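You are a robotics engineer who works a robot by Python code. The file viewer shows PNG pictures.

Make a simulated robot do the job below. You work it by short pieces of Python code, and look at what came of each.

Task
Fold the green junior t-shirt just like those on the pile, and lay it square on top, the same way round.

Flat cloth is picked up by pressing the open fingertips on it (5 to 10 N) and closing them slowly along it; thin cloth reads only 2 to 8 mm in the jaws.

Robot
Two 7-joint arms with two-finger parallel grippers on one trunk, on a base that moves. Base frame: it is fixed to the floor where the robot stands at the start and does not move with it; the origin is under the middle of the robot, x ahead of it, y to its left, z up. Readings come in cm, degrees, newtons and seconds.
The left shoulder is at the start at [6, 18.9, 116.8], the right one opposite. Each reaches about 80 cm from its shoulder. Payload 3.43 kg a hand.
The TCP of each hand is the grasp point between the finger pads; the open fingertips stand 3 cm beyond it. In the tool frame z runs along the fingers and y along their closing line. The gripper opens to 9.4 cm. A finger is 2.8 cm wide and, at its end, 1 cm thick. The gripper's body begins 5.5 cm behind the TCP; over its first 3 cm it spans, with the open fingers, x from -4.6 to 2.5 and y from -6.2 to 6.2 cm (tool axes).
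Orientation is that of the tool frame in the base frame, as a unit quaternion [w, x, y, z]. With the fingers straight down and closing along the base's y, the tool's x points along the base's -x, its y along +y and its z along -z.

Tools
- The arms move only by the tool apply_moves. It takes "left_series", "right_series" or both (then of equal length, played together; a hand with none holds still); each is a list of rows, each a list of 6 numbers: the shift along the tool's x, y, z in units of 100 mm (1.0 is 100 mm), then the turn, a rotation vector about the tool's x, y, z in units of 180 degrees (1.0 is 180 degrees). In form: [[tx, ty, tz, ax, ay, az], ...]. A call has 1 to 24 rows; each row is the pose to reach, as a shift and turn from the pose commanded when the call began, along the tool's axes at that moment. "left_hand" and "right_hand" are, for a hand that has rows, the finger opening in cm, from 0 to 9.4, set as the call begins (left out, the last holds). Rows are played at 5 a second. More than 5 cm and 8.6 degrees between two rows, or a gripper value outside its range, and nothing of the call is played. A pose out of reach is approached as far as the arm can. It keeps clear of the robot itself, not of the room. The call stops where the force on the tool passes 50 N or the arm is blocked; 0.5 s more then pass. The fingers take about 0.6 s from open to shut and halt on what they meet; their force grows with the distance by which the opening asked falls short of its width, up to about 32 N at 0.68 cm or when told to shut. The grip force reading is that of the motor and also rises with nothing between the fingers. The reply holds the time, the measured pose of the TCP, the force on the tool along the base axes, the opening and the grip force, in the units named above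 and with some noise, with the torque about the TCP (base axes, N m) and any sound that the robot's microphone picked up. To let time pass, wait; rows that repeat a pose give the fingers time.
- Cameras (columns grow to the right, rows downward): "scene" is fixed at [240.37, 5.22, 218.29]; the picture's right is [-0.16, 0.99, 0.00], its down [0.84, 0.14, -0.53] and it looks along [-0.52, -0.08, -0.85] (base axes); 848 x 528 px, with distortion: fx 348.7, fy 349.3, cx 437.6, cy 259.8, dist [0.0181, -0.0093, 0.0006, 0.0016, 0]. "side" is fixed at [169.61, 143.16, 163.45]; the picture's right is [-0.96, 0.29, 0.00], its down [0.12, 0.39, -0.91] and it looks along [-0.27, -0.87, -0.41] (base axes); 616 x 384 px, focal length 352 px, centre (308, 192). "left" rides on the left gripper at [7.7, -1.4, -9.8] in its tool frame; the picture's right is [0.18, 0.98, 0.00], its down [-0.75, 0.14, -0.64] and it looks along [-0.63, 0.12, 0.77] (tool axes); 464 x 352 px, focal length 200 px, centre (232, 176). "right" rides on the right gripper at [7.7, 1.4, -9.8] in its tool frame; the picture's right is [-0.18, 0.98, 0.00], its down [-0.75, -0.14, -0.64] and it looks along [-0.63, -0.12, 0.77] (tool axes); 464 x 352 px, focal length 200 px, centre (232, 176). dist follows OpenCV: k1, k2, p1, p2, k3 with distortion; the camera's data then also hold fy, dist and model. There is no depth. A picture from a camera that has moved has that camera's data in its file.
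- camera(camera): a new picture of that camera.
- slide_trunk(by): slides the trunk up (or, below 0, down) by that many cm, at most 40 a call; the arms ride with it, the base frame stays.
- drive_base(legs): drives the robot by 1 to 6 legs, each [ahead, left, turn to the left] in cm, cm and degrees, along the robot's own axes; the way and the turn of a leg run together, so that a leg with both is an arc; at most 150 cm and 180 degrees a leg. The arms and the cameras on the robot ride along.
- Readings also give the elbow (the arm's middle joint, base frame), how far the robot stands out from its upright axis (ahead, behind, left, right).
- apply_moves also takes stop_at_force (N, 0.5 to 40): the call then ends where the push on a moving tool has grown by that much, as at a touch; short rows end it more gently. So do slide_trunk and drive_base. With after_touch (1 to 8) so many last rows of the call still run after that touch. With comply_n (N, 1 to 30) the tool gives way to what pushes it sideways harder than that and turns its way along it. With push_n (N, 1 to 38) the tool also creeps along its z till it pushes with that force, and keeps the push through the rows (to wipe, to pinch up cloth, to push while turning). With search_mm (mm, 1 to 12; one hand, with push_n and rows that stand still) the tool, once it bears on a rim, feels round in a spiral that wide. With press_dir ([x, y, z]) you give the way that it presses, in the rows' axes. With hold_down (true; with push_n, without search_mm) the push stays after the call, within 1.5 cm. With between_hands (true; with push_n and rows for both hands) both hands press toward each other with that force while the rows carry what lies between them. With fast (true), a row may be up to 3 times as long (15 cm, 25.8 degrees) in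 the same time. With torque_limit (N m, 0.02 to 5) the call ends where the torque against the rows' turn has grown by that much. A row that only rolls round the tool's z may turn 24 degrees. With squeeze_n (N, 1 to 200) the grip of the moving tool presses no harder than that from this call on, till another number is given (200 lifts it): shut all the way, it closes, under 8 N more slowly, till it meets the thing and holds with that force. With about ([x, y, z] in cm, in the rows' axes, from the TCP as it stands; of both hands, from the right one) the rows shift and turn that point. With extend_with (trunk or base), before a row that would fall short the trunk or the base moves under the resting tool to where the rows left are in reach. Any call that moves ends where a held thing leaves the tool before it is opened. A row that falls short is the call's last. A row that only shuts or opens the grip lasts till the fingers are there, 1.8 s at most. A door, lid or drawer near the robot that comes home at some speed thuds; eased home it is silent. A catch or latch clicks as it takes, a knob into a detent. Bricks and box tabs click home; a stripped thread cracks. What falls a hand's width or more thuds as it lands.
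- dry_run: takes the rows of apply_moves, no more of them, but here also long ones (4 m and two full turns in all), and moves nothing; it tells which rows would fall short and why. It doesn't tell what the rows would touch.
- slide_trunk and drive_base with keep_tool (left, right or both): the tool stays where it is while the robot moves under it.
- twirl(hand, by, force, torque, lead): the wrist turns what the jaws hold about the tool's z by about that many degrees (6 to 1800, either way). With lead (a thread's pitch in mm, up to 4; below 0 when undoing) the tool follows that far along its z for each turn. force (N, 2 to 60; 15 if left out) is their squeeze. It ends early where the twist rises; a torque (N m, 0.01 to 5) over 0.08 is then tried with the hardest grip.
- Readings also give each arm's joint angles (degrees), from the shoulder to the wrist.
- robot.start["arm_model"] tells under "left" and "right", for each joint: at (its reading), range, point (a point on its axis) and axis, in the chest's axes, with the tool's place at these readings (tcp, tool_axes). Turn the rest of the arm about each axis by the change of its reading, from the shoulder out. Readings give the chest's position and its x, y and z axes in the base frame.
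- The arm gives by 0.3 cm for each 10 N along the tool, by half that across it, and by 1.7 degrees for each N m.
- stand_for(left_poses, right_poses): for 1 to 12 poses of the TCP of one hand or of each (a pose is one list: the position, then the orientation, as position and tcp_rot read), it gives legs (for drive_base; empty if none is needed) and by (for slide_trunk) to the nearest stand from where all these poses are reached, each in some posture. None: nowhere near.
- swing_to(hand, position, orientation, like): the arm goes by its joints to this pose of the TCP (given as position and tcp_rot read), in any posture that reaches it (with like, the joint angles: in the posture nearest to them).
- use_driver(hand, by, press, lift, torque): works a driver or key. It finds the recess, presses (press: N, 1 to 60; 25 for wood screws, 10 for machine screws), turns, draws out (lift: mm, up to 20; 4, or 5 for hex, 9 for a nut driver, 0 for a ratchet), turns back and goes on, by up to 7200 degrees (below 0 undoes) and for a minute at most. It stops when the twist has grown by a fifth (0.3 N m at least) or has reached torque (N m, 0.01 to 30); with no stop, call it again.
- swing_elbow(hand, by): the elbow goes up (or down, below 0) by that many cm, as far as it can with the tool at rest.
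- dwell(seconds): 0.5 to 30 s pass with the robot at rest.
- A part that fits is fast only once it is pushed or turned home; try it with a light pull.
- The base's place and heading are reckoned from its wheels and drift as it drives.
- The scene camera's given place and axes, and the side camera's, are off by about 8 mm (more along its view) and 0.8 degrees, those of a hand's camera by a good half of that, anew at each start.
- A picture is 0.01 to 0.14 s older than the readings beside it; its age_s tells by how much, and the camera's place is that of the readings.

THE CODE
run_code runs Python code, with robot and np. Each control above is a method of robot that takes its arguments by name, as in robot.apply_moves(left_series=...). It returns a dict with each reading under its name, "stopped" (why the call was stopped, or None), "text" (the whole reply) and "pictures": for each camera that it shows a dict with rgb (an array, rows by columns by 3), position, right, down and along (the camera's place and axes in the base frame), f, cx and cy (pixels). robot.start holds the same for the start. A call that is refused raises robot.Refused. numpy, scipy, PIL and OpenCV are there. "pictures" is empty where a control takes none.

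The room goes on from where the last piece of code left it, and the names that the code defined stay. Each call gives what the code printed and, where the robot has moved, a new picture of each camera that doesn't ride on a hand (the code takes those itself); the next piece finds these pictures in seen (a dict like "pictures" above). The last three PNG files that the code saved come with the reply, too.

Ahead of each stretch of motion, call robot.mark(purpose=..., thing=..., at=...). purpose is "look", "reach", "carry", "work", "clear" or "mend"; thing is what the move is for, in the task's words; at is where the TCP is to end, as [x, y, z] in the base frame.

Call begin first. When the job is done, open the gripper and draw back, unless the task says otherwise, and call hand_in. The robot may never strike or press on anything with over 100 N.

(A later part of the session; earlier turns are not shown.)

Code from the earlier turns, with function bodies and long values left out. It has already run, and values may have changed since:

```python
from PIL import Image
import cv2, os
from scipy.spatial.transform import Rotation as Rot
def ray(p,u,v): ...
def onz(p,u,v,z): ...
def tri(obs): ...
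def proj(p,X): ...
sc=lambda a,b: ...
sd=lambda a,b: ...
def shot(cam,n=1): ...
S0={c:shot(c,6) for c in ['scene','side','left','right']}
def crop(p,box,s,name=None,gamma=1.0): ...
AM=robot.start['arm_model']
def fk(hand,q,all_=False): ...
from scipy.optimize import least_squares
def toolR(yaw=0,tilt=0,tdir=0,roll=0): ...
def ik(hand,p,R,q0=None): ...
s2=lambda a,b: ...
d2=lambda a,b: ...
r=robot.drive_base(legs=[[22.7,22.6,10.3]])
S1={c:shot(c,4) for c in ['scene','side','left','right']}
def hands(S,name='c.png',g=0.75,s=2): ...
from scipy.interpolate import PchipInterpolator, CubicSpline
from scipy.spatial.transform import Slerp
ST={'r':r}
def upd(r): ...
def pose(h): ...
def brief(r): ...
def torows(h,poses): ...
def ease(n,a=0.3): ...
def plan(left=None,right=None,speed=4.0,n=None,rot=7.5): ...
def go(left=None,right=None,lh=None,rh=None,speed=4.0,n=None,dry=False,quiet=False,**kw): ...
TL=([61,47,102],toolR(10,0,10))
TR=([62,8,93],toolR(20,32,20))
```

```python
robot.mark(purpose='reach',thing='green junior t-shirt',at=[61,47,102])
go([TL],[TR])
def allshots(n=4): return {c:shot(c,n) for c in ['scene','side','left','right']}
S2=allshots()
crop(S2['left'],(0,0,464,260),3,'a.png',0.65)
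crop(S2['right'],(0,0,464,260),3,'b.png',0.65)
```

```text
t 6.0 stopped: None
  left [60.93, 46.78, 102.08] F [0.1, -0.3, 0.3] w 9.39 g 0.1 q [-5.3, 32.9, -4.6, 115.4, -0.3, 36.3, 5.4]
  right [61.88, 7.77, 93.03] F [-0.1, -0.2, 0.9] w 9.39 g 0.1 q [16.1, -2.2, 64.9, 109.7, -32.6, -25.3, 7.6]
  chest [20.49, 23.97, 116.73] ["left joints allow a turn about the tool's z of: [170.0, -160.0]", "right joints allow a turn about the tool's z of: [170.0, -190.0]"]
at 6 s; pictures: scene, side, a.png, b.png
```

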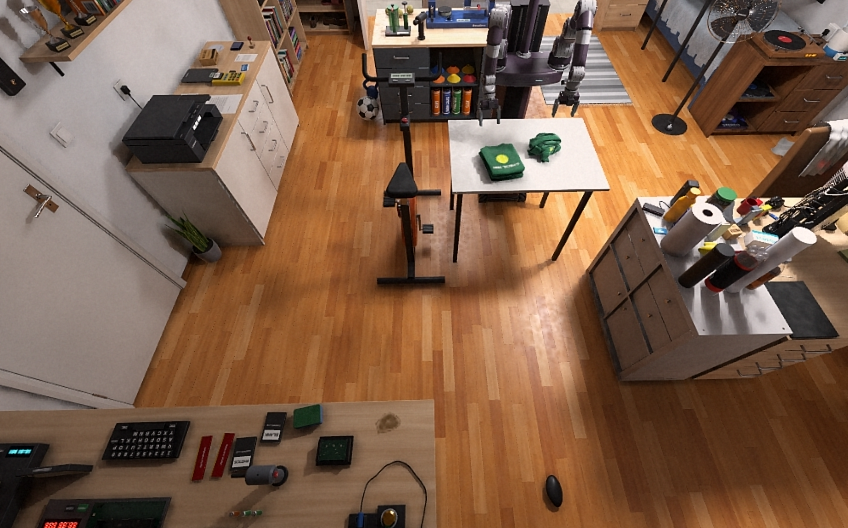

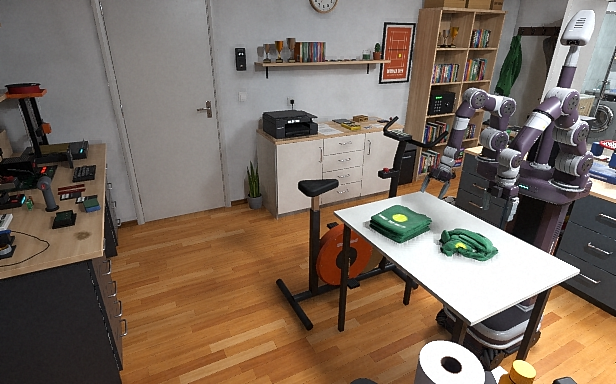

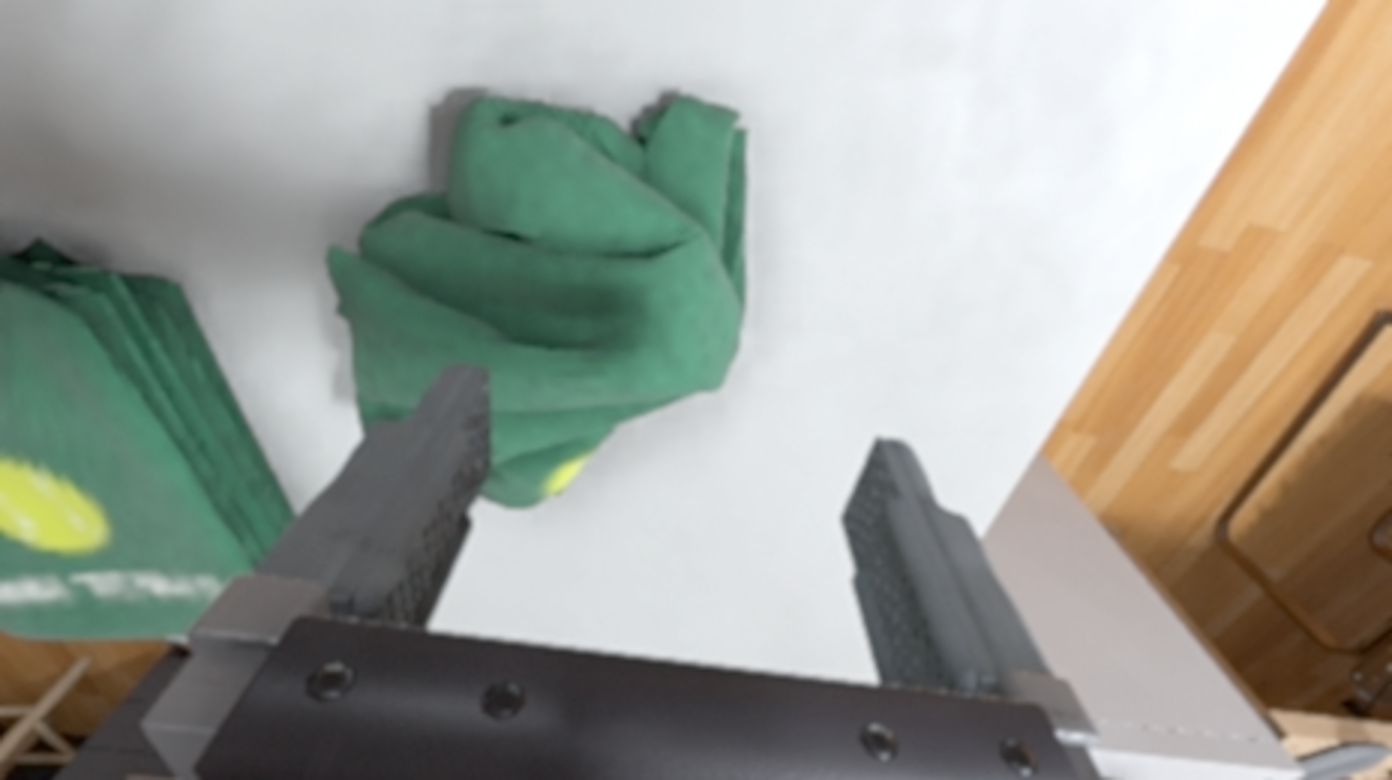

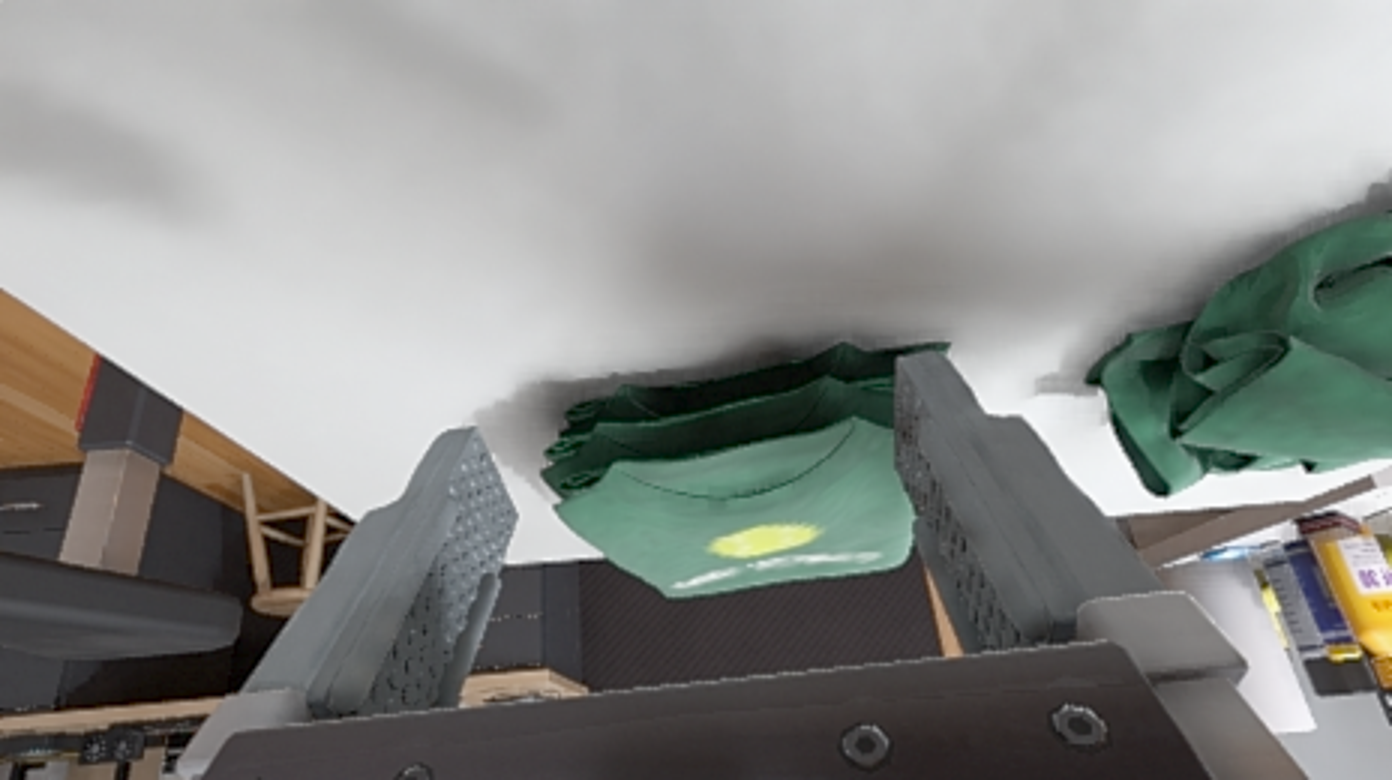

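```python
def view(p,box,s,name=None,g=0.6,lo=0,hi=None,sharp=0):
    a=p['rgb'][box[1]:box[3],box[0]:box[2]].astype(np.float32)
    if sharp: a=a+sharp*(a-cv2.GaussianBlur(a,(0,0),1.2))
    hi=hi or 170
    a=255*np.clip((a-lo)/(hi-lo),0,1)**g
    a=cv2.resize(a,None,fx=s,fy=s,interpolation=cv2.INTER_CUBIC)
    im=Image.fromarray(np.clip(a,0,255).astype(np.uint8))
    if name: im.save(name)
    return im
S2['right']=shot('right',12); S2['left']=shot('left',12)
view(S2['right'],(170,100,330,210),9,'a.png',0.55)
view(S2['right'],(350,50,464,180),9,'b.png',0.6)
view(S2['left'],(0,15,260,180),6,'c.png',0.9,sharp=1.5)
```

```text
at 6 s; pictures: a.png, b.png, c.png
```

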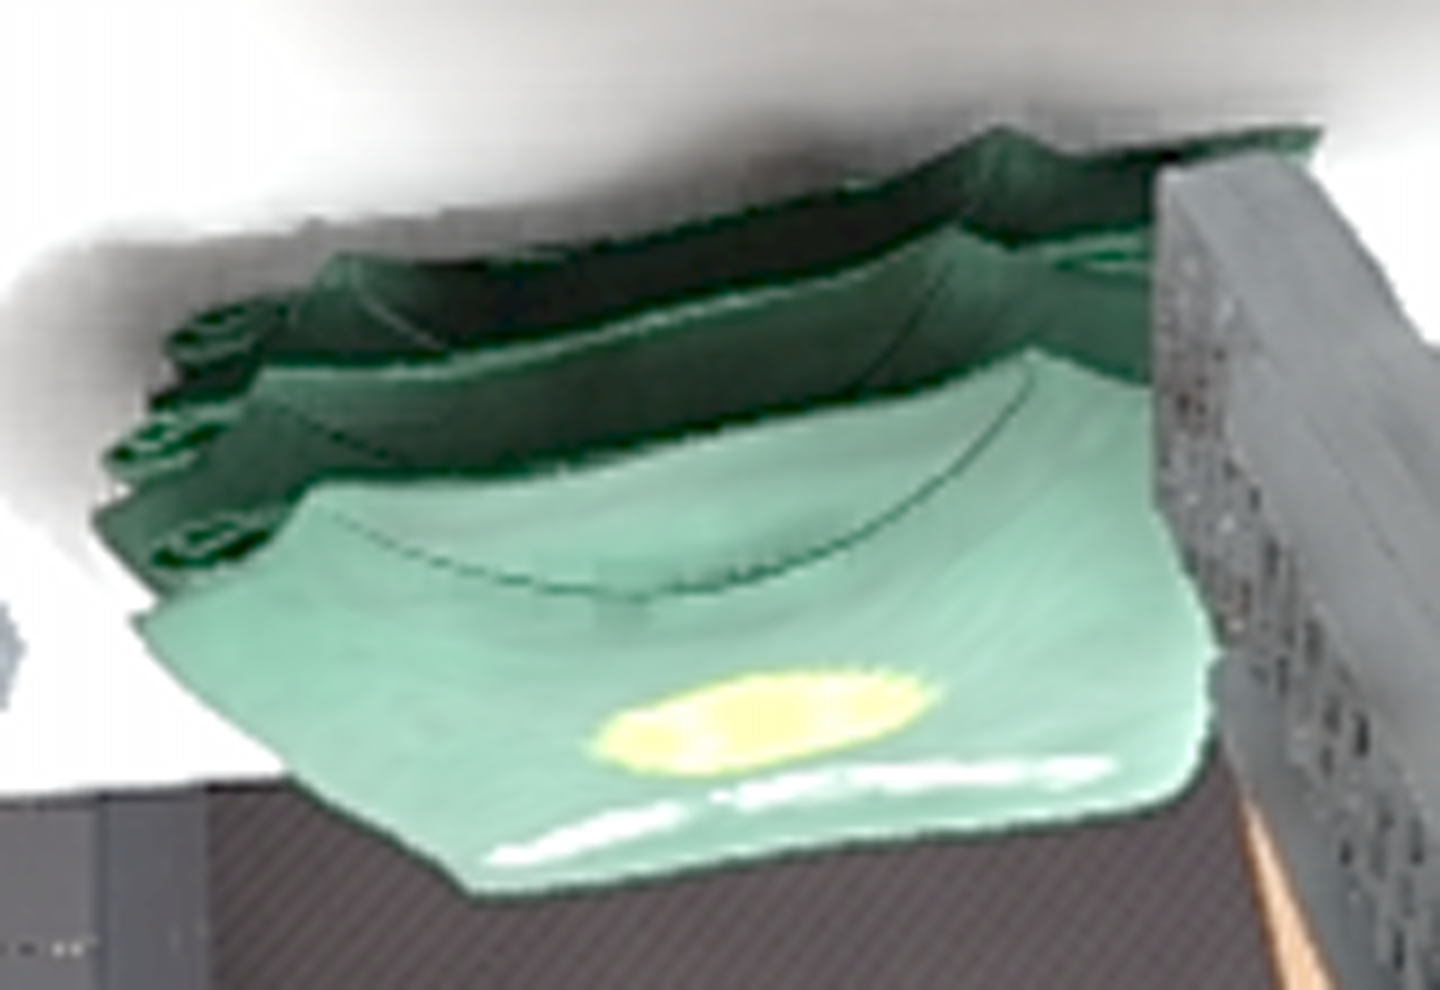

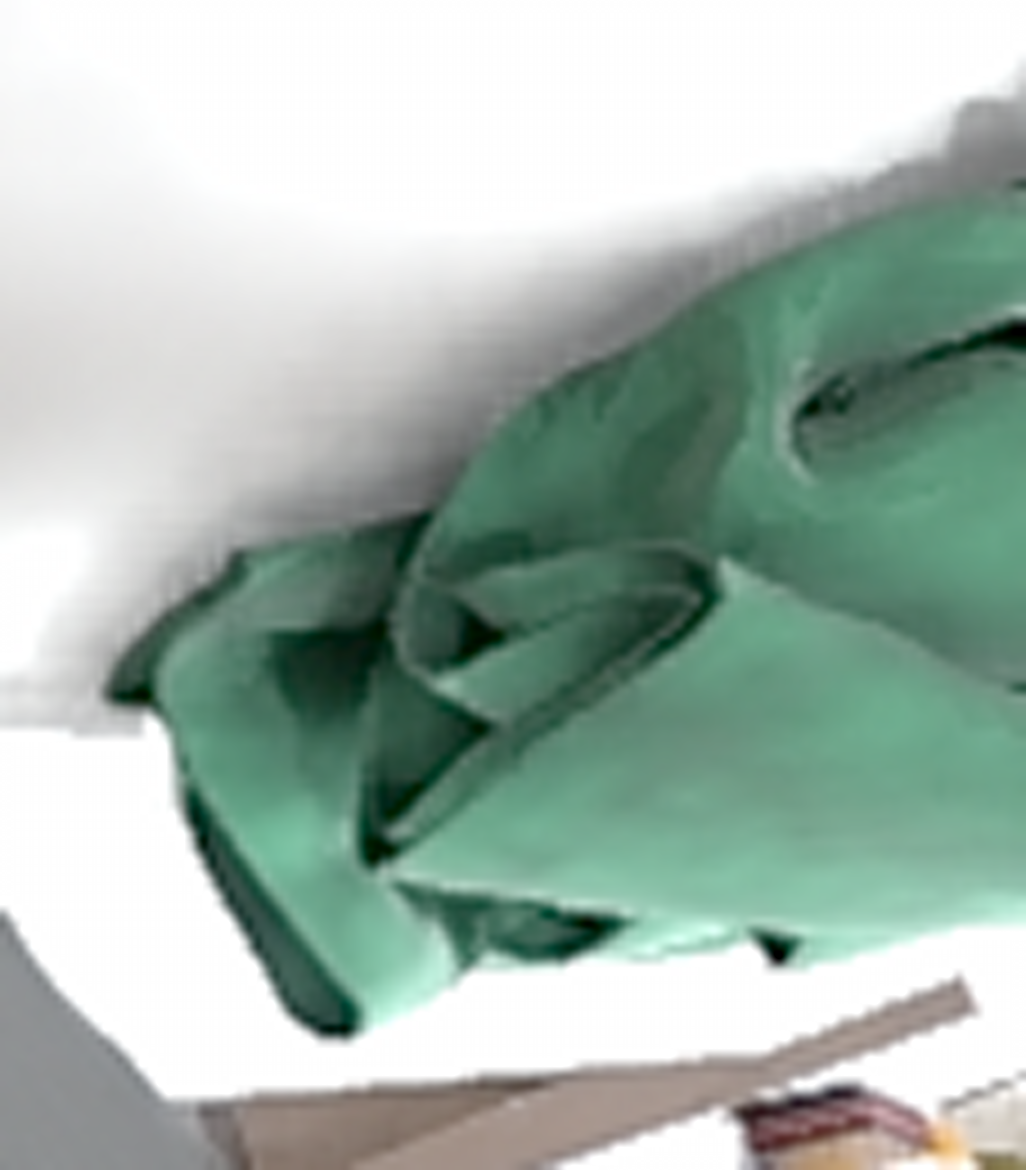

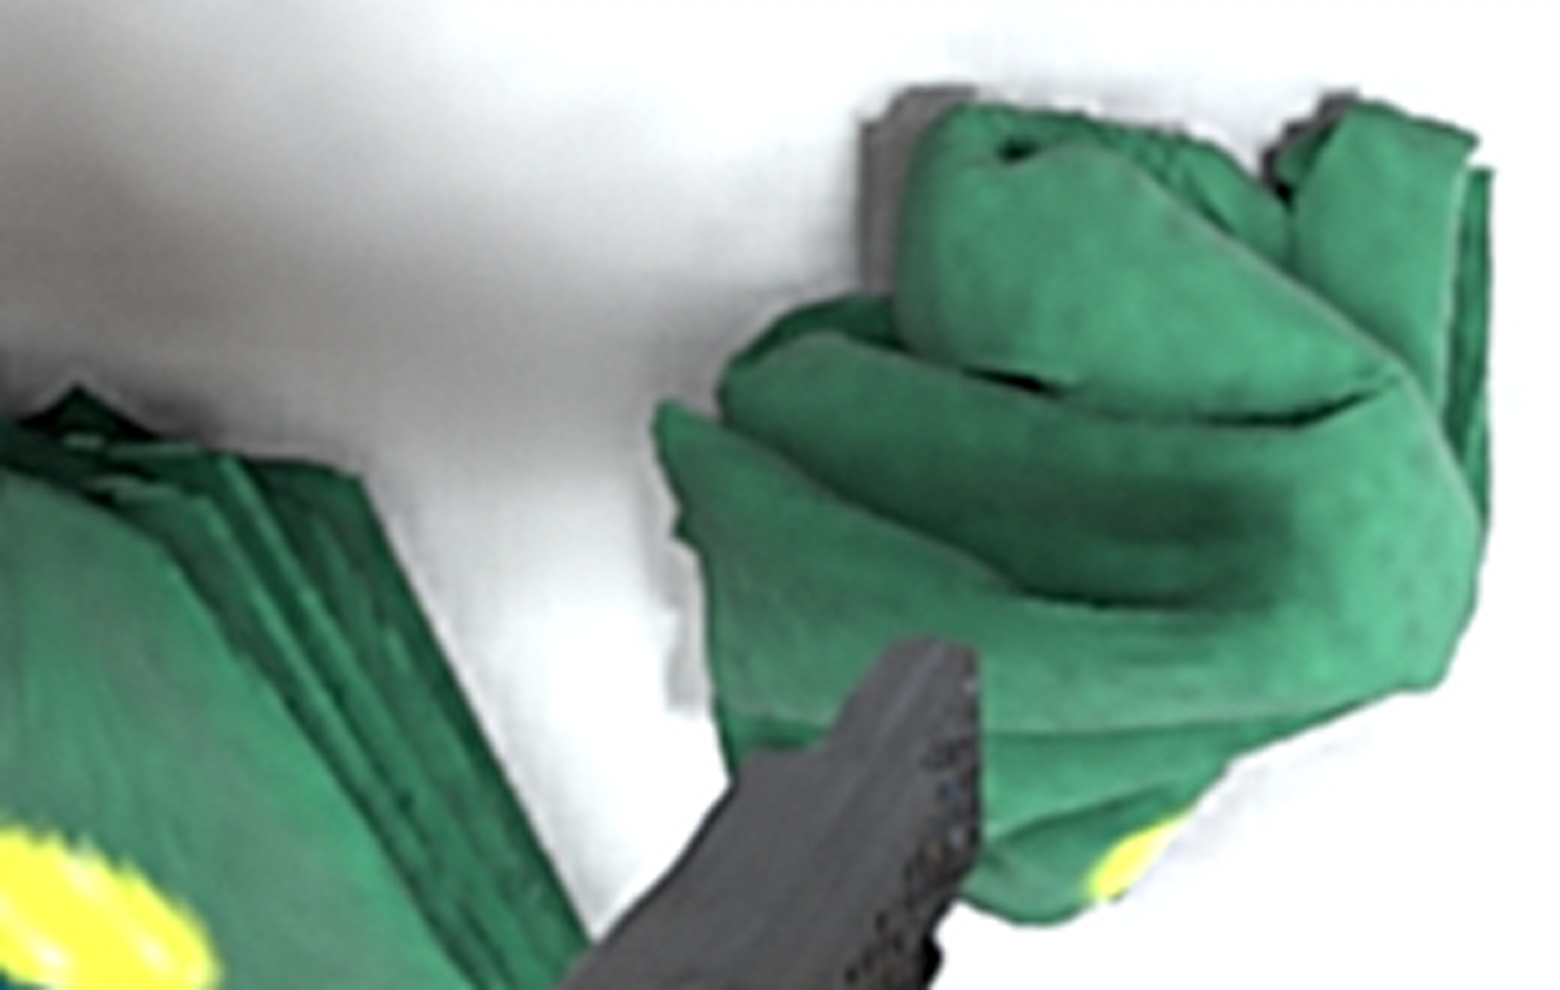

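```python
from scipy.ndimage import map_coordinates
def corners(T):
    x,y,a,Lu,Dv,z=T; a=np.radians(a); ev=np.array([np.cos(a),np.sin(a),0]); eu=np.array([-np.sin(a),np.cos(a),0]); O=np.array([x,y,z])
    return np.array([O,O+Lu*eu,O+Lu*eu+Dv*ev,O+Dv*ev])
CAL={c:np.zeros(6) for c in ['scene','side','left','right']}
def fix(p,c,cal=None,drift=None):
    v=(cal or CAL)[c]; A=np.array([p['right'],p['down'],p['along']]).T
    U,_,Vt=np.linalg.svd(A); A=U@Vt
    pos=np.array(p['position'])+A@v[:3]; A=A@Rot.from_rotvec(np.radians(v[3:])).as_matrix()
    if drift is not None:
        Rz=Rot.from_euler('z',drift[2],degrees=True).as_matrix(); pos=Rz@pos+np.r_[drift[:2],0]; A=Rz@A
    q=dict(p); q.update(position=pos,right=A[:,0],down=A[:,1],along=A[:,2]); return q
def edgepts(p,T,rng=9):
    C=corners(T); a=p['rgb'].astype(float); w=a.min(2); out=[]; cen=C.mean(0)
    for e in range(4):
        for t in np.linspace(0.04,0.96,30):
            X=C[e]*(1-t)+C[(e+1)%4]*t
            if (X-p['position'])@p['along']<5: continue
            u=proj(p,X); d=proj(p,X+0.01*(C[(e+1)%4]-C[e]))-u; d/=np.linalg.norm(d); n=np.array([-d[1],d[0]])
            if n@(proj(p,X+0.02*(cen-X))-u)>0: n=-n
            s=np.arange(-rng,rng+.01,.25); pts=u+s[:,None]*n
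            if pts.min()<1 or pts[:,0].max()>a.shape[1]-2 or pts[:,1].max()>a.shape[0]-2: continue
            v=map_coordinates(w,pts[:,::-1].T,order=1); v0=v[:6].mean()
            if v0<150: continue
            k=np.argmax(v<v0-45)
            if k<6: continue
            g=-np.gradient(v); k0=max(0,k-5); j=k0+np.argmax(g[k0:k+6]); ww=np.clip(g[max(0,j-4):j+5],0,None)
            out.append((e,*(pts[max(0,j-4):j+5]*ww[:,None]).sum(0)/ww.sum()))
    return out
T0=np.array([48.7,-18,10.3,85,62,78.5])
views=[('scene',S0['scene'],0),('side',S0['side'],0),('left',S0['left'],1),('right',S0['right'],1),('left',S1['left'],0),('right',S1['right'],0),('left',S2['left'],0),('right',S2['right'],0)]
def logo(p,box):
    a=p['rgb'][box[1]:box[3],box[0]:box[2]].astype(float); m=np.clip((a[...,0]-a[...,2]-30)/60,0,1)*(a[...,1]>a[...,0]-5)
    ys,xs=np.mgrid[box[1]:box[3],box[0]:box[2]]; return np.array([(m*xs).sum(),(m*ys).sum()])/m.sum()+0.5
lg=[(0,logo(S0['scene'],(490,150,512,168))),(1,logo(S0['side'],(388,210,412,226))),(5,logo(S1['right'],(160,198,192,225))),(7,logo(S2['right'],(230,170,278,190)))]
print(lg)
names=['scene','side','left','right']
def unpack(x): return x[:6],{c:x[6+6*i:12+6*i] for i,c in enumerate(names)},x[30:33],x[33:36]
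x=np.r_[T0,np.zeros(27),86.3,16.2,84.8]
for it in range(3):
    T,cal,dr,lp=unpack(x)
    E=[edgepts(fix(p,c,cal,dr if d else None),T,9 if it==0 else 5) for c,p,d in views]
    def res(x):
        T,cal,dr,lp=unpack(x); C=corners(T); o=[]
        for (c,p,d),ee in zip(views,E):
            q=fix(p,c,cal,dr if d else None)
            for e,u,v in ee:
                n=np.cross(C[e]-q['position'],C[(e+1)%4]-q['position']); n/=np.linalg.norm(n)
                o.append(ray(q,u+.5,v+.5)[1]@n*p['f']/1.5)
        for i,uv in lg:
            c,p,d=views[i]; o+=list((proj(fix(p,c,cal),lp)-uv)/0.5)
        for c in names:
            s=(0.8,0.8) if c in names[:2] else (0.35,0.45); o+=list(cal[c][:3]/s[0])+list(cal[c][3:]/s[1])
        o+=list(dr/np.array([0.6,0.6,0.6])); return np.array(o)
    f=least_squares(res,x,loss='soft_l1'); x=f.x
    print([len(e) for e in E],np.median(np.abs(f.fun)).round(2),x[:6].round(2))
TAB,CAL,dr,LOGO=unpack(x); print({c:v.round(2) for c,v in CAL.items()},dr.round(2),LOGO.round(2)); print(corners(TAB).round(1))
```

```text
[(0, array([502.3185904 , 158.95883555])), (1, array([399.90666946, 218.0033557 ])), (5, array([176.83550666, 211.44695735])), (7, array([254.47389575, 180.23829452]))]
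[117, 107, 49, 46, 36, 30, 20, 10] 0.16 [ 46.71 -18.28  10.05  85.93  61.9   80.6 ]
[120, 120, 50, 45, 31, 53, 15, 21] 0.12 [ 47.15 -18.72  10.07  86.1   62.06  80.5 ]
[120, 120, 50, 45, 31, 52, 15, 25] 0.12 [ 47.17 -18.75  10.06  86.13  62.12  80.53]
{'scene': array([-0.61,  0.2 , -1.95,  0.71,  0.21,  0.21]), 'side': array([ 0.53, -0.11,  0.72,  0.09,  0.29, -0.78]), 'left': array([ 0.27,  0.1 , -1.47,  0.19, -0.01,  0.19]), 'right': array([ 0.01, -0.13,  0.08, -0.01, -0.75, -0.5 ])} [-0.13 -0.55  0.34] [85.   16.88 86.12]
[[ 47.2 -18.8  80.5]
 [ 32.1  66.1  80.5]
 [ 93.3  76.9  80.5]
 [108.3  -7.9  80.5]]
at 6 s; pictures: none, as the robot has not moved
```

```python
from PIL import ImageDraw
def tips(h,r=None):
    r=r or ST['r']; q=np.array(r[h+'_tcp_rot'],float); R=Rot.from_quat(q[[1,2,3,0]]).as_matrix(); p=np.array(r[h+'_position']); w=r[h+'_width']/2+0.4
    return [p+R@np.array([0,s*w,3]) for s in (-1,1)]
def mark(im,p,box,s,pts,col='red'):
    d=ImageDraw.Draw(im)
    for i,X in enumerate(pts):
        u,v=(proj(p,X)-np.array(box[:2]))*s; d.ellipse([u-3,v-3,u+3,v+3],outline=col,width=2); d.text((u+5,v),str(i),fill=col)
    return im
R2=ST['r']
pts=tips('left')+tips('right')
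b=(470,80,590,140); mark(crop(S2['scene'],b,12,None,0.7),fix(S2['scene'],'scene'),b,12,pts).save('a.png')
b=(405,160,535,235); mark(crop(S2['side'],b,11,None,0.7),fix(S2['side'],'side'),b,11,pts).save('b.png')
ims=[]
for h in ('left','right'):
    p0,R0=pose(h); b=(120,100,340,200)
    ims.append(np.array(mark(crop(S2[h],b,6,None,0.7),S2[h],b,6,[p0+R0@np.array([x_,y_,3]) for x_ in (-0.7,0.7) for y_ in (-4.7,4.7)])))
Image.fromarray(np.vstack(ims)).save('c.png')
```

```text
at 6 s; pictures: a.png, b.png, c.png
```

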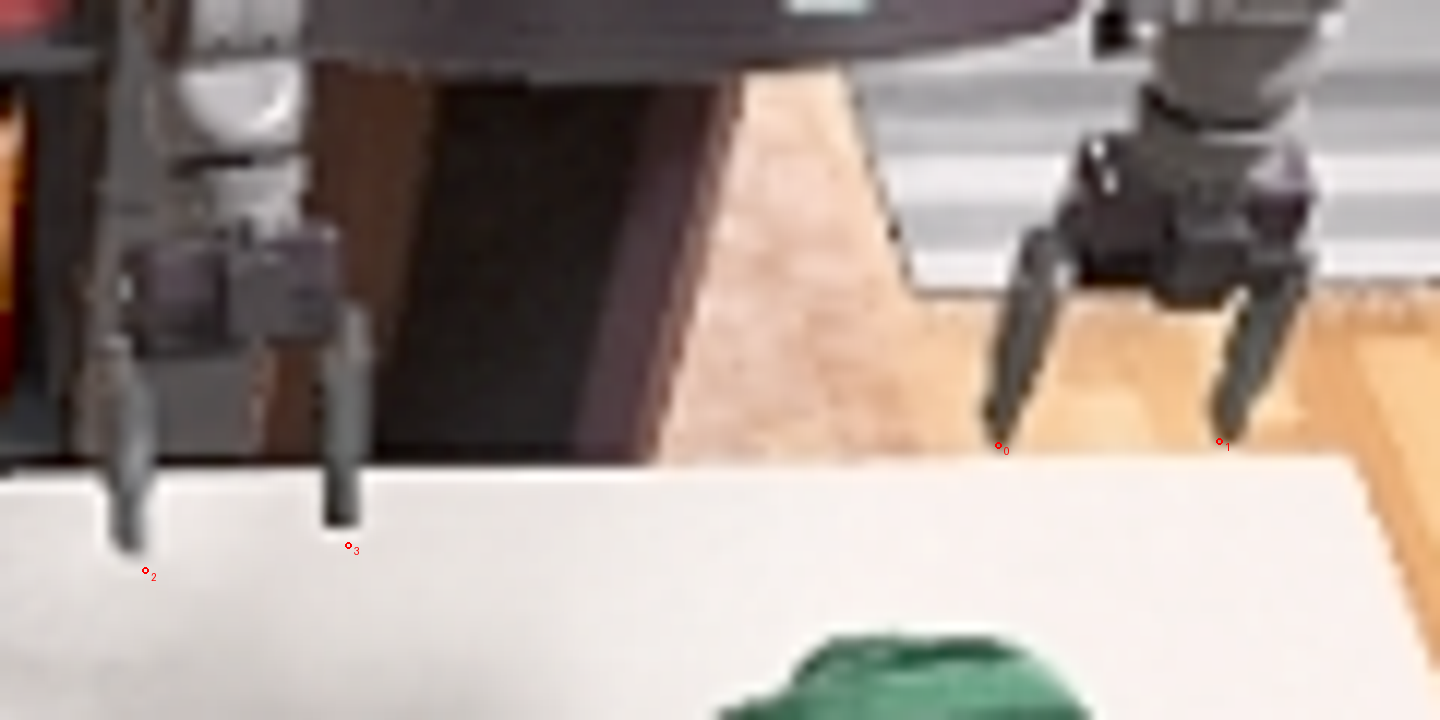

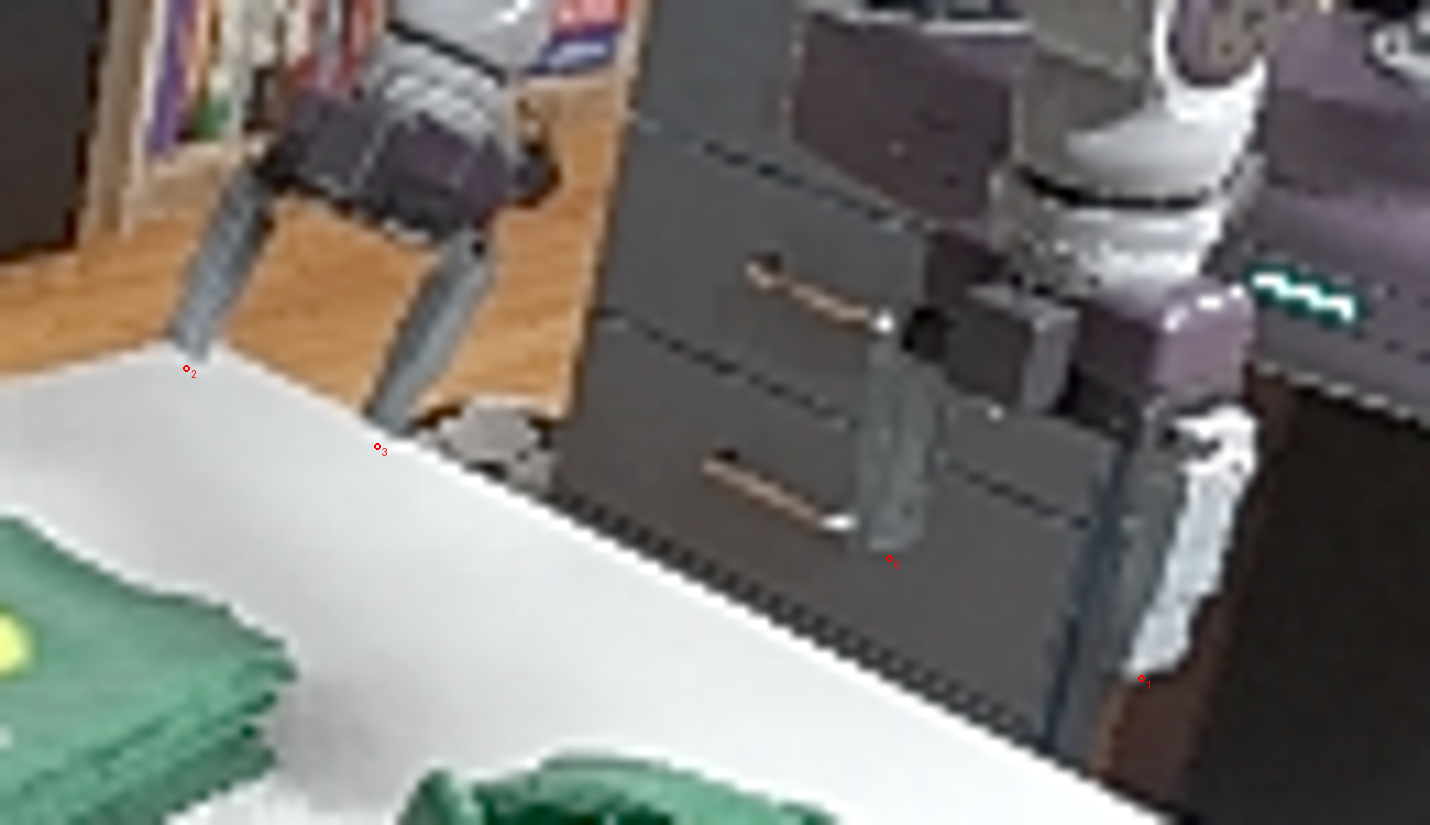

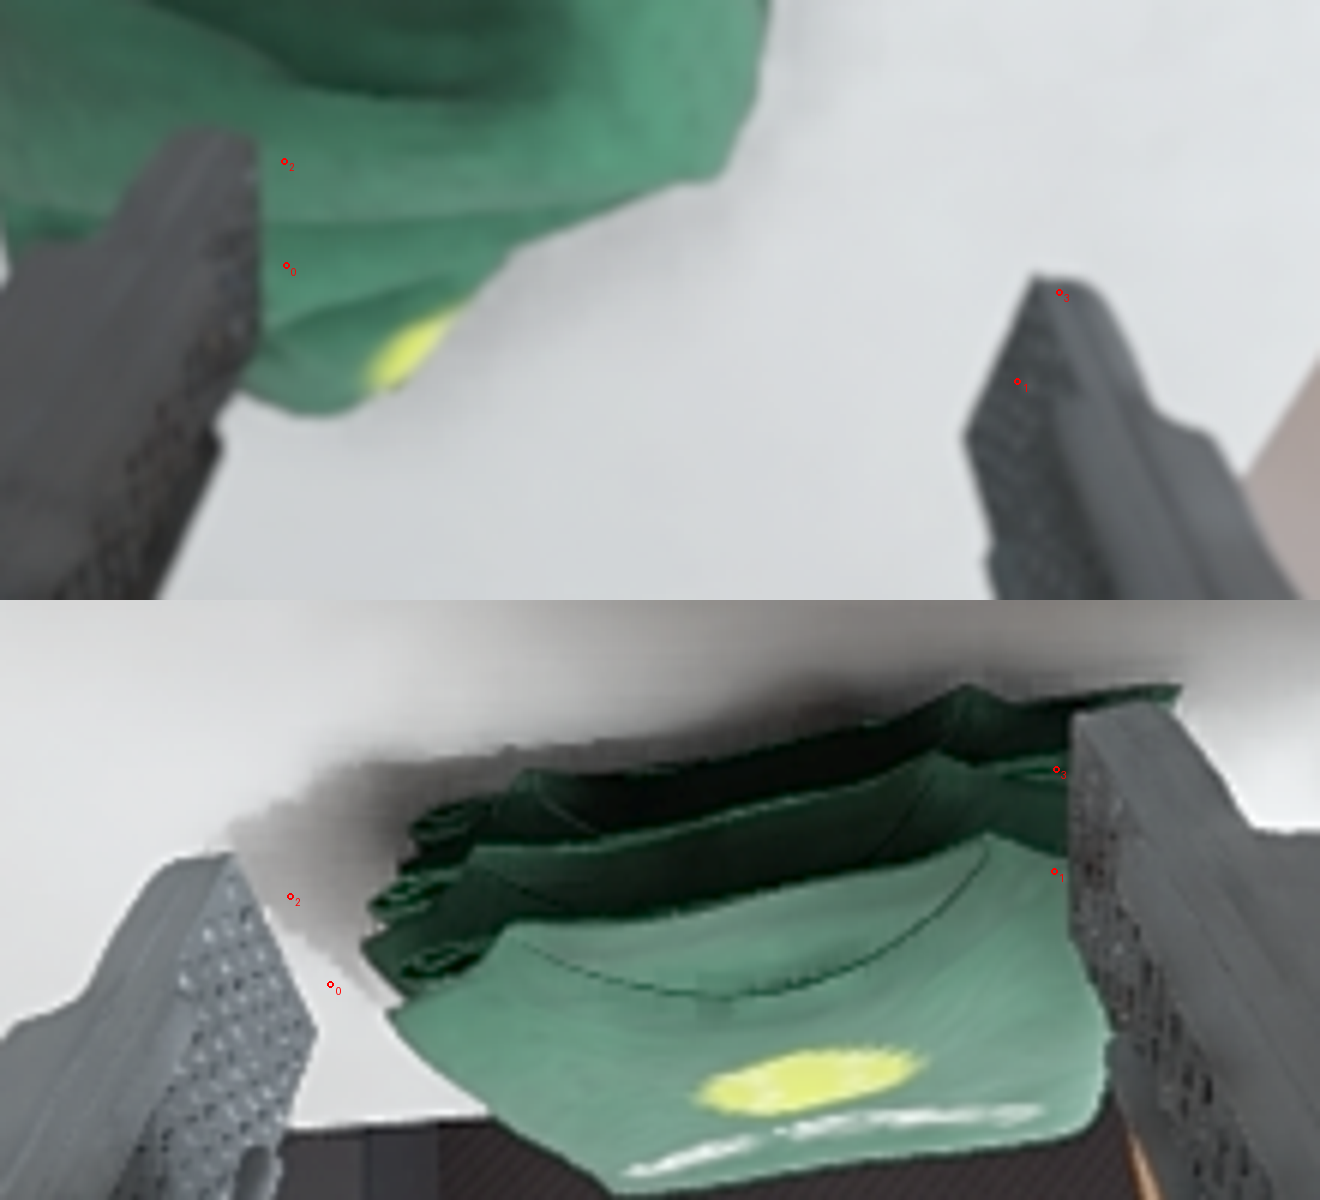

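```python
tp=tips('left')+tips('right')
MK=[('scene',S2['scene'],tp[i],np.array([470+a/12,80+b/12])) for i,(a,b) in enumerate([(1000,438),(1226,437),(128,548),(341,522)])]
MK+=[('side',S2['side'],tp[i],np.array([405+a/11,160+b/11])) for i,(a,b) in enumerate([(890,548),(1150,672),(187,352),(385,430)])]
FG={'left':[(258,140),(258,350),(1035,275),(965,435)],'right':[(232,253),(318,432),(1072,112),(1070,330)]}
PZ={h:pose(h) for h in FG}
ZT=None
def calib(x):
  for it in range(2):
    T,cal,dr,lp=unpack(x)
    E=[edgepts(fix(p,c,cal,dr if d else None),T,5) for c,p,d in views]
    def res(x):
        T,cal,dr,lp=unpack(x); C=corners(T); o=[]
        for (c,p,d),ee in zip(views,E):
            q=fix(p,c,cal,dr if d else None)
            for e,u,v in ee:
                n=np.cross(C[e]-q['position'],C[(e+1)%4]-q['position']); n/=np.linalg.norm(n)
                o.append(ray(q,u+.5,v+.5)[1]@n*p['f'])
        o=list(0.3*np.arcsinh(np.array(o)/1.0))
        for i,uv in lg:
            c,p,d=views[i]; o+=list((proj(fix(p,c,cal),lp)-uv)/1.0)
        for c,p,X,uv in MK: o+=list((proj(fix(p,c,cal),X)-uv)/0.8)
        for h in FG:
            p0,R0=PZ[h]
            for (sx,sy),(a,b) in zip([(1,-1),(-1,-1),(1,1),(-1,1)],FG[h]):
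                o+=list((proj(fix(S2[h],h,cal),p0+R0@np.array([sx*x[36],sy*x[37],x[38]]))-[120+a/6,100+b/6])/1.5)
        o+=[(x[36]-1.2)/.3,(x[37]-4.7)/.1,(x[38]-3)/.15]
        if ZT: o.append((T[5]-ZT)/0.1)
        for c in names:
            s=(0.8,0.8) if c in names[:2] else (0.35,0.45); o+=list(cal[c][:3]/s[0])+list(cal[c][3:]/s[1])
        o+=list(dr/np.array([0.6,0.6,0.6])); return np.array(o)
    f=least_squares(res,x); x=f.x
  print('cost',f.cost,x[:6].round(2),x[30:].round(2)); return x
x=calib(np.r_[x[:36],1.2,4.7,3]); XC=x
TAB,CAL,dr,LOGO=unpack(x); print({c:v.round(2) for c,v in CAL.items()}); print(corners(TAB).round(1))
def ob(S,c,box,s,a,b): return (fix(S[c],c),box[0]+a/s,box[1]+b/s)
oR=lambda a,b:ob(S2,'right',(350,50),9,a,b); oL=lambda a,b:ob(S2,'left',(0,15),6,a,b)
oS=lambda a,b:ob(S0,'scene',(470,120),12,a,b); oD=lambda a,b:ob(S0,'side',(360,195),10,a,b); oP=lambda a,b:ob(S2,'right',(170,100),9,a,b)
print('hem A',tri([oR(720,562),oL(660,402)]),' B',tri([oR(380,868),oL(715,715)]))
print('pile: neckR',tri([oP(318,487),oS(185,315)]),'neckL',tri([oP(1035,352),oS(395,282),oD(650,198)]))
print('nearR',tri([oP(135,620),oS(125,355),oD(375,97)]),'nearL',tri([oS(505,285),oD(712,235),oL(170,550)]))
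print('farR',tri([oP(475,893),oS(272,650),oD(112,222)]),'farL',tri([oP(1185,790),oS(655,570),oD(425,385)]))
```

```text
cost 16.99772363028704 [ 47.7  -18.07  10.12  85.76  61.82  80.23] [-2.000e-02 -1.900e-01  1.700e-01  8.541e+01  1.743e+01  8.590e+01
  1.390e+00  4.760e+00  2.930e+00]
{'scene': array([-0.05, -0.06, -0.12,  0.54,  0.44, -0.27]), 'side': array([ 0.24, -0.35,  0.51, -0.14,  0.3 , -0.73]), 'left': array([ 0.39, -0.26, -0.54, -0.11,  0.11,  0.19]), 'right': array([ 0.26, -0.14,  0.62, -0.03, -0.47, -0.5 ])}
[[ 47.7 -18.1  80.2]
 [ 32.6  66.4  80.2]
 [ 93.5  77.2  80.2]
 [108.6  -7.2  80.2]]
hem A (array([65.21259373, 32.29274596, 84.80507963]), [0.1, 0.1])  B (array([71.76427207, 33.92341813, 85.80552687]), [0.02, 0.02])
pile: neckR (array([75.58003384,  7.47640742, 85.20596013]), [0.06, 0.06]) neckL (array([71.49558103, 17.1109319 , 85.22998447]), [0.23, 0.06, 0.25])
nearR (array([79.49514817,  4.77689569, 85.83947633]), [0.07, 0.13, 0.13]) nearL (array([71.81379787, 22.31984915, 85.90110651]), [0.06, 0.31, 0.36])
farR (array([98.36552068, 13.23469424, 86.27598053]), [0.3, 0.1, 0.31]) farL (array([91.13301246, 30.00261405, 86.22375999]), [0.29, 0.49, 0.6])
at 6 s; pictures: none, as the robot has not moved
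```

```python
tipF,e=tri([oR(350,1030),oS(800,312),oD(850,350)]); print('flap tip',tipF,e)
p1,e=tri([oR(110,692),oS(695,370)]); print('p1',p1,e)
p2,e=tri([oR(160,670),oS(720,385)]); print('p2',p2,e)
p3,e=tri([oS(880,500),oD(810,545)]); print('p3',p3,e)
p4,e=tri([oS(945,498),oD(905,605)]); print('p4',p4,e)
pts=[np.array([65.2,32.3,84.8]),np.array([71.8,33.9,85.8]),tipF,p1,p3,p4]
b=(520,125,570,170); i1=mark(view(S0['scene'],b,16,g=0.7,sharp=0.8),fix(S0['scene'],'scene'),b,16,pts)
b=(435,220,505,268); i2=mark(view(S0['side'],b,15,g=0.7),fix(S0['side'],'side'),b,15,pts)
Image.fromarray(np.hstack([np.array(i1),np.array(i2)])).save('a.png')
b=(200,90,320,200); i1=mark(view(S1['right'],b,8,g=0.8),fix(S1['right'],'right'),b,8,pts)
b=(25,80,145,190); i2=mark(view(S1['left'],b,8,g=0.8,sharp=1.2),fix(S1['left'],'left'),b,8,pts)
Image.fromarray(np.hstack([np.array(i1),np.array(i2)])).save('b.png')
b=(355,80,464,172); mark(view(S2['right'],b,13,g=0.8,hi=140),fix(S2['right'],'right'),b,13,pts).save('c.png')
```

```text
flap tip [74.26917804 35.43728213 87.81760102] [0.26, 0.35, 0.23]
p1 [72.58027605 31.56747043 82.3301749 ] [0.6, 0.6]
p2 [72.73522431 32.90850454 81.7493705 ] [0.58, 0.58]
p3 [79.4647131  40.85425977 82.34929433] [0.09, 0.09]
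p4 [77.18514317 44.24294907 81.09843246] [0.19, 0.19]
at 6 s; pictures: a.png, b.png, c.png
```

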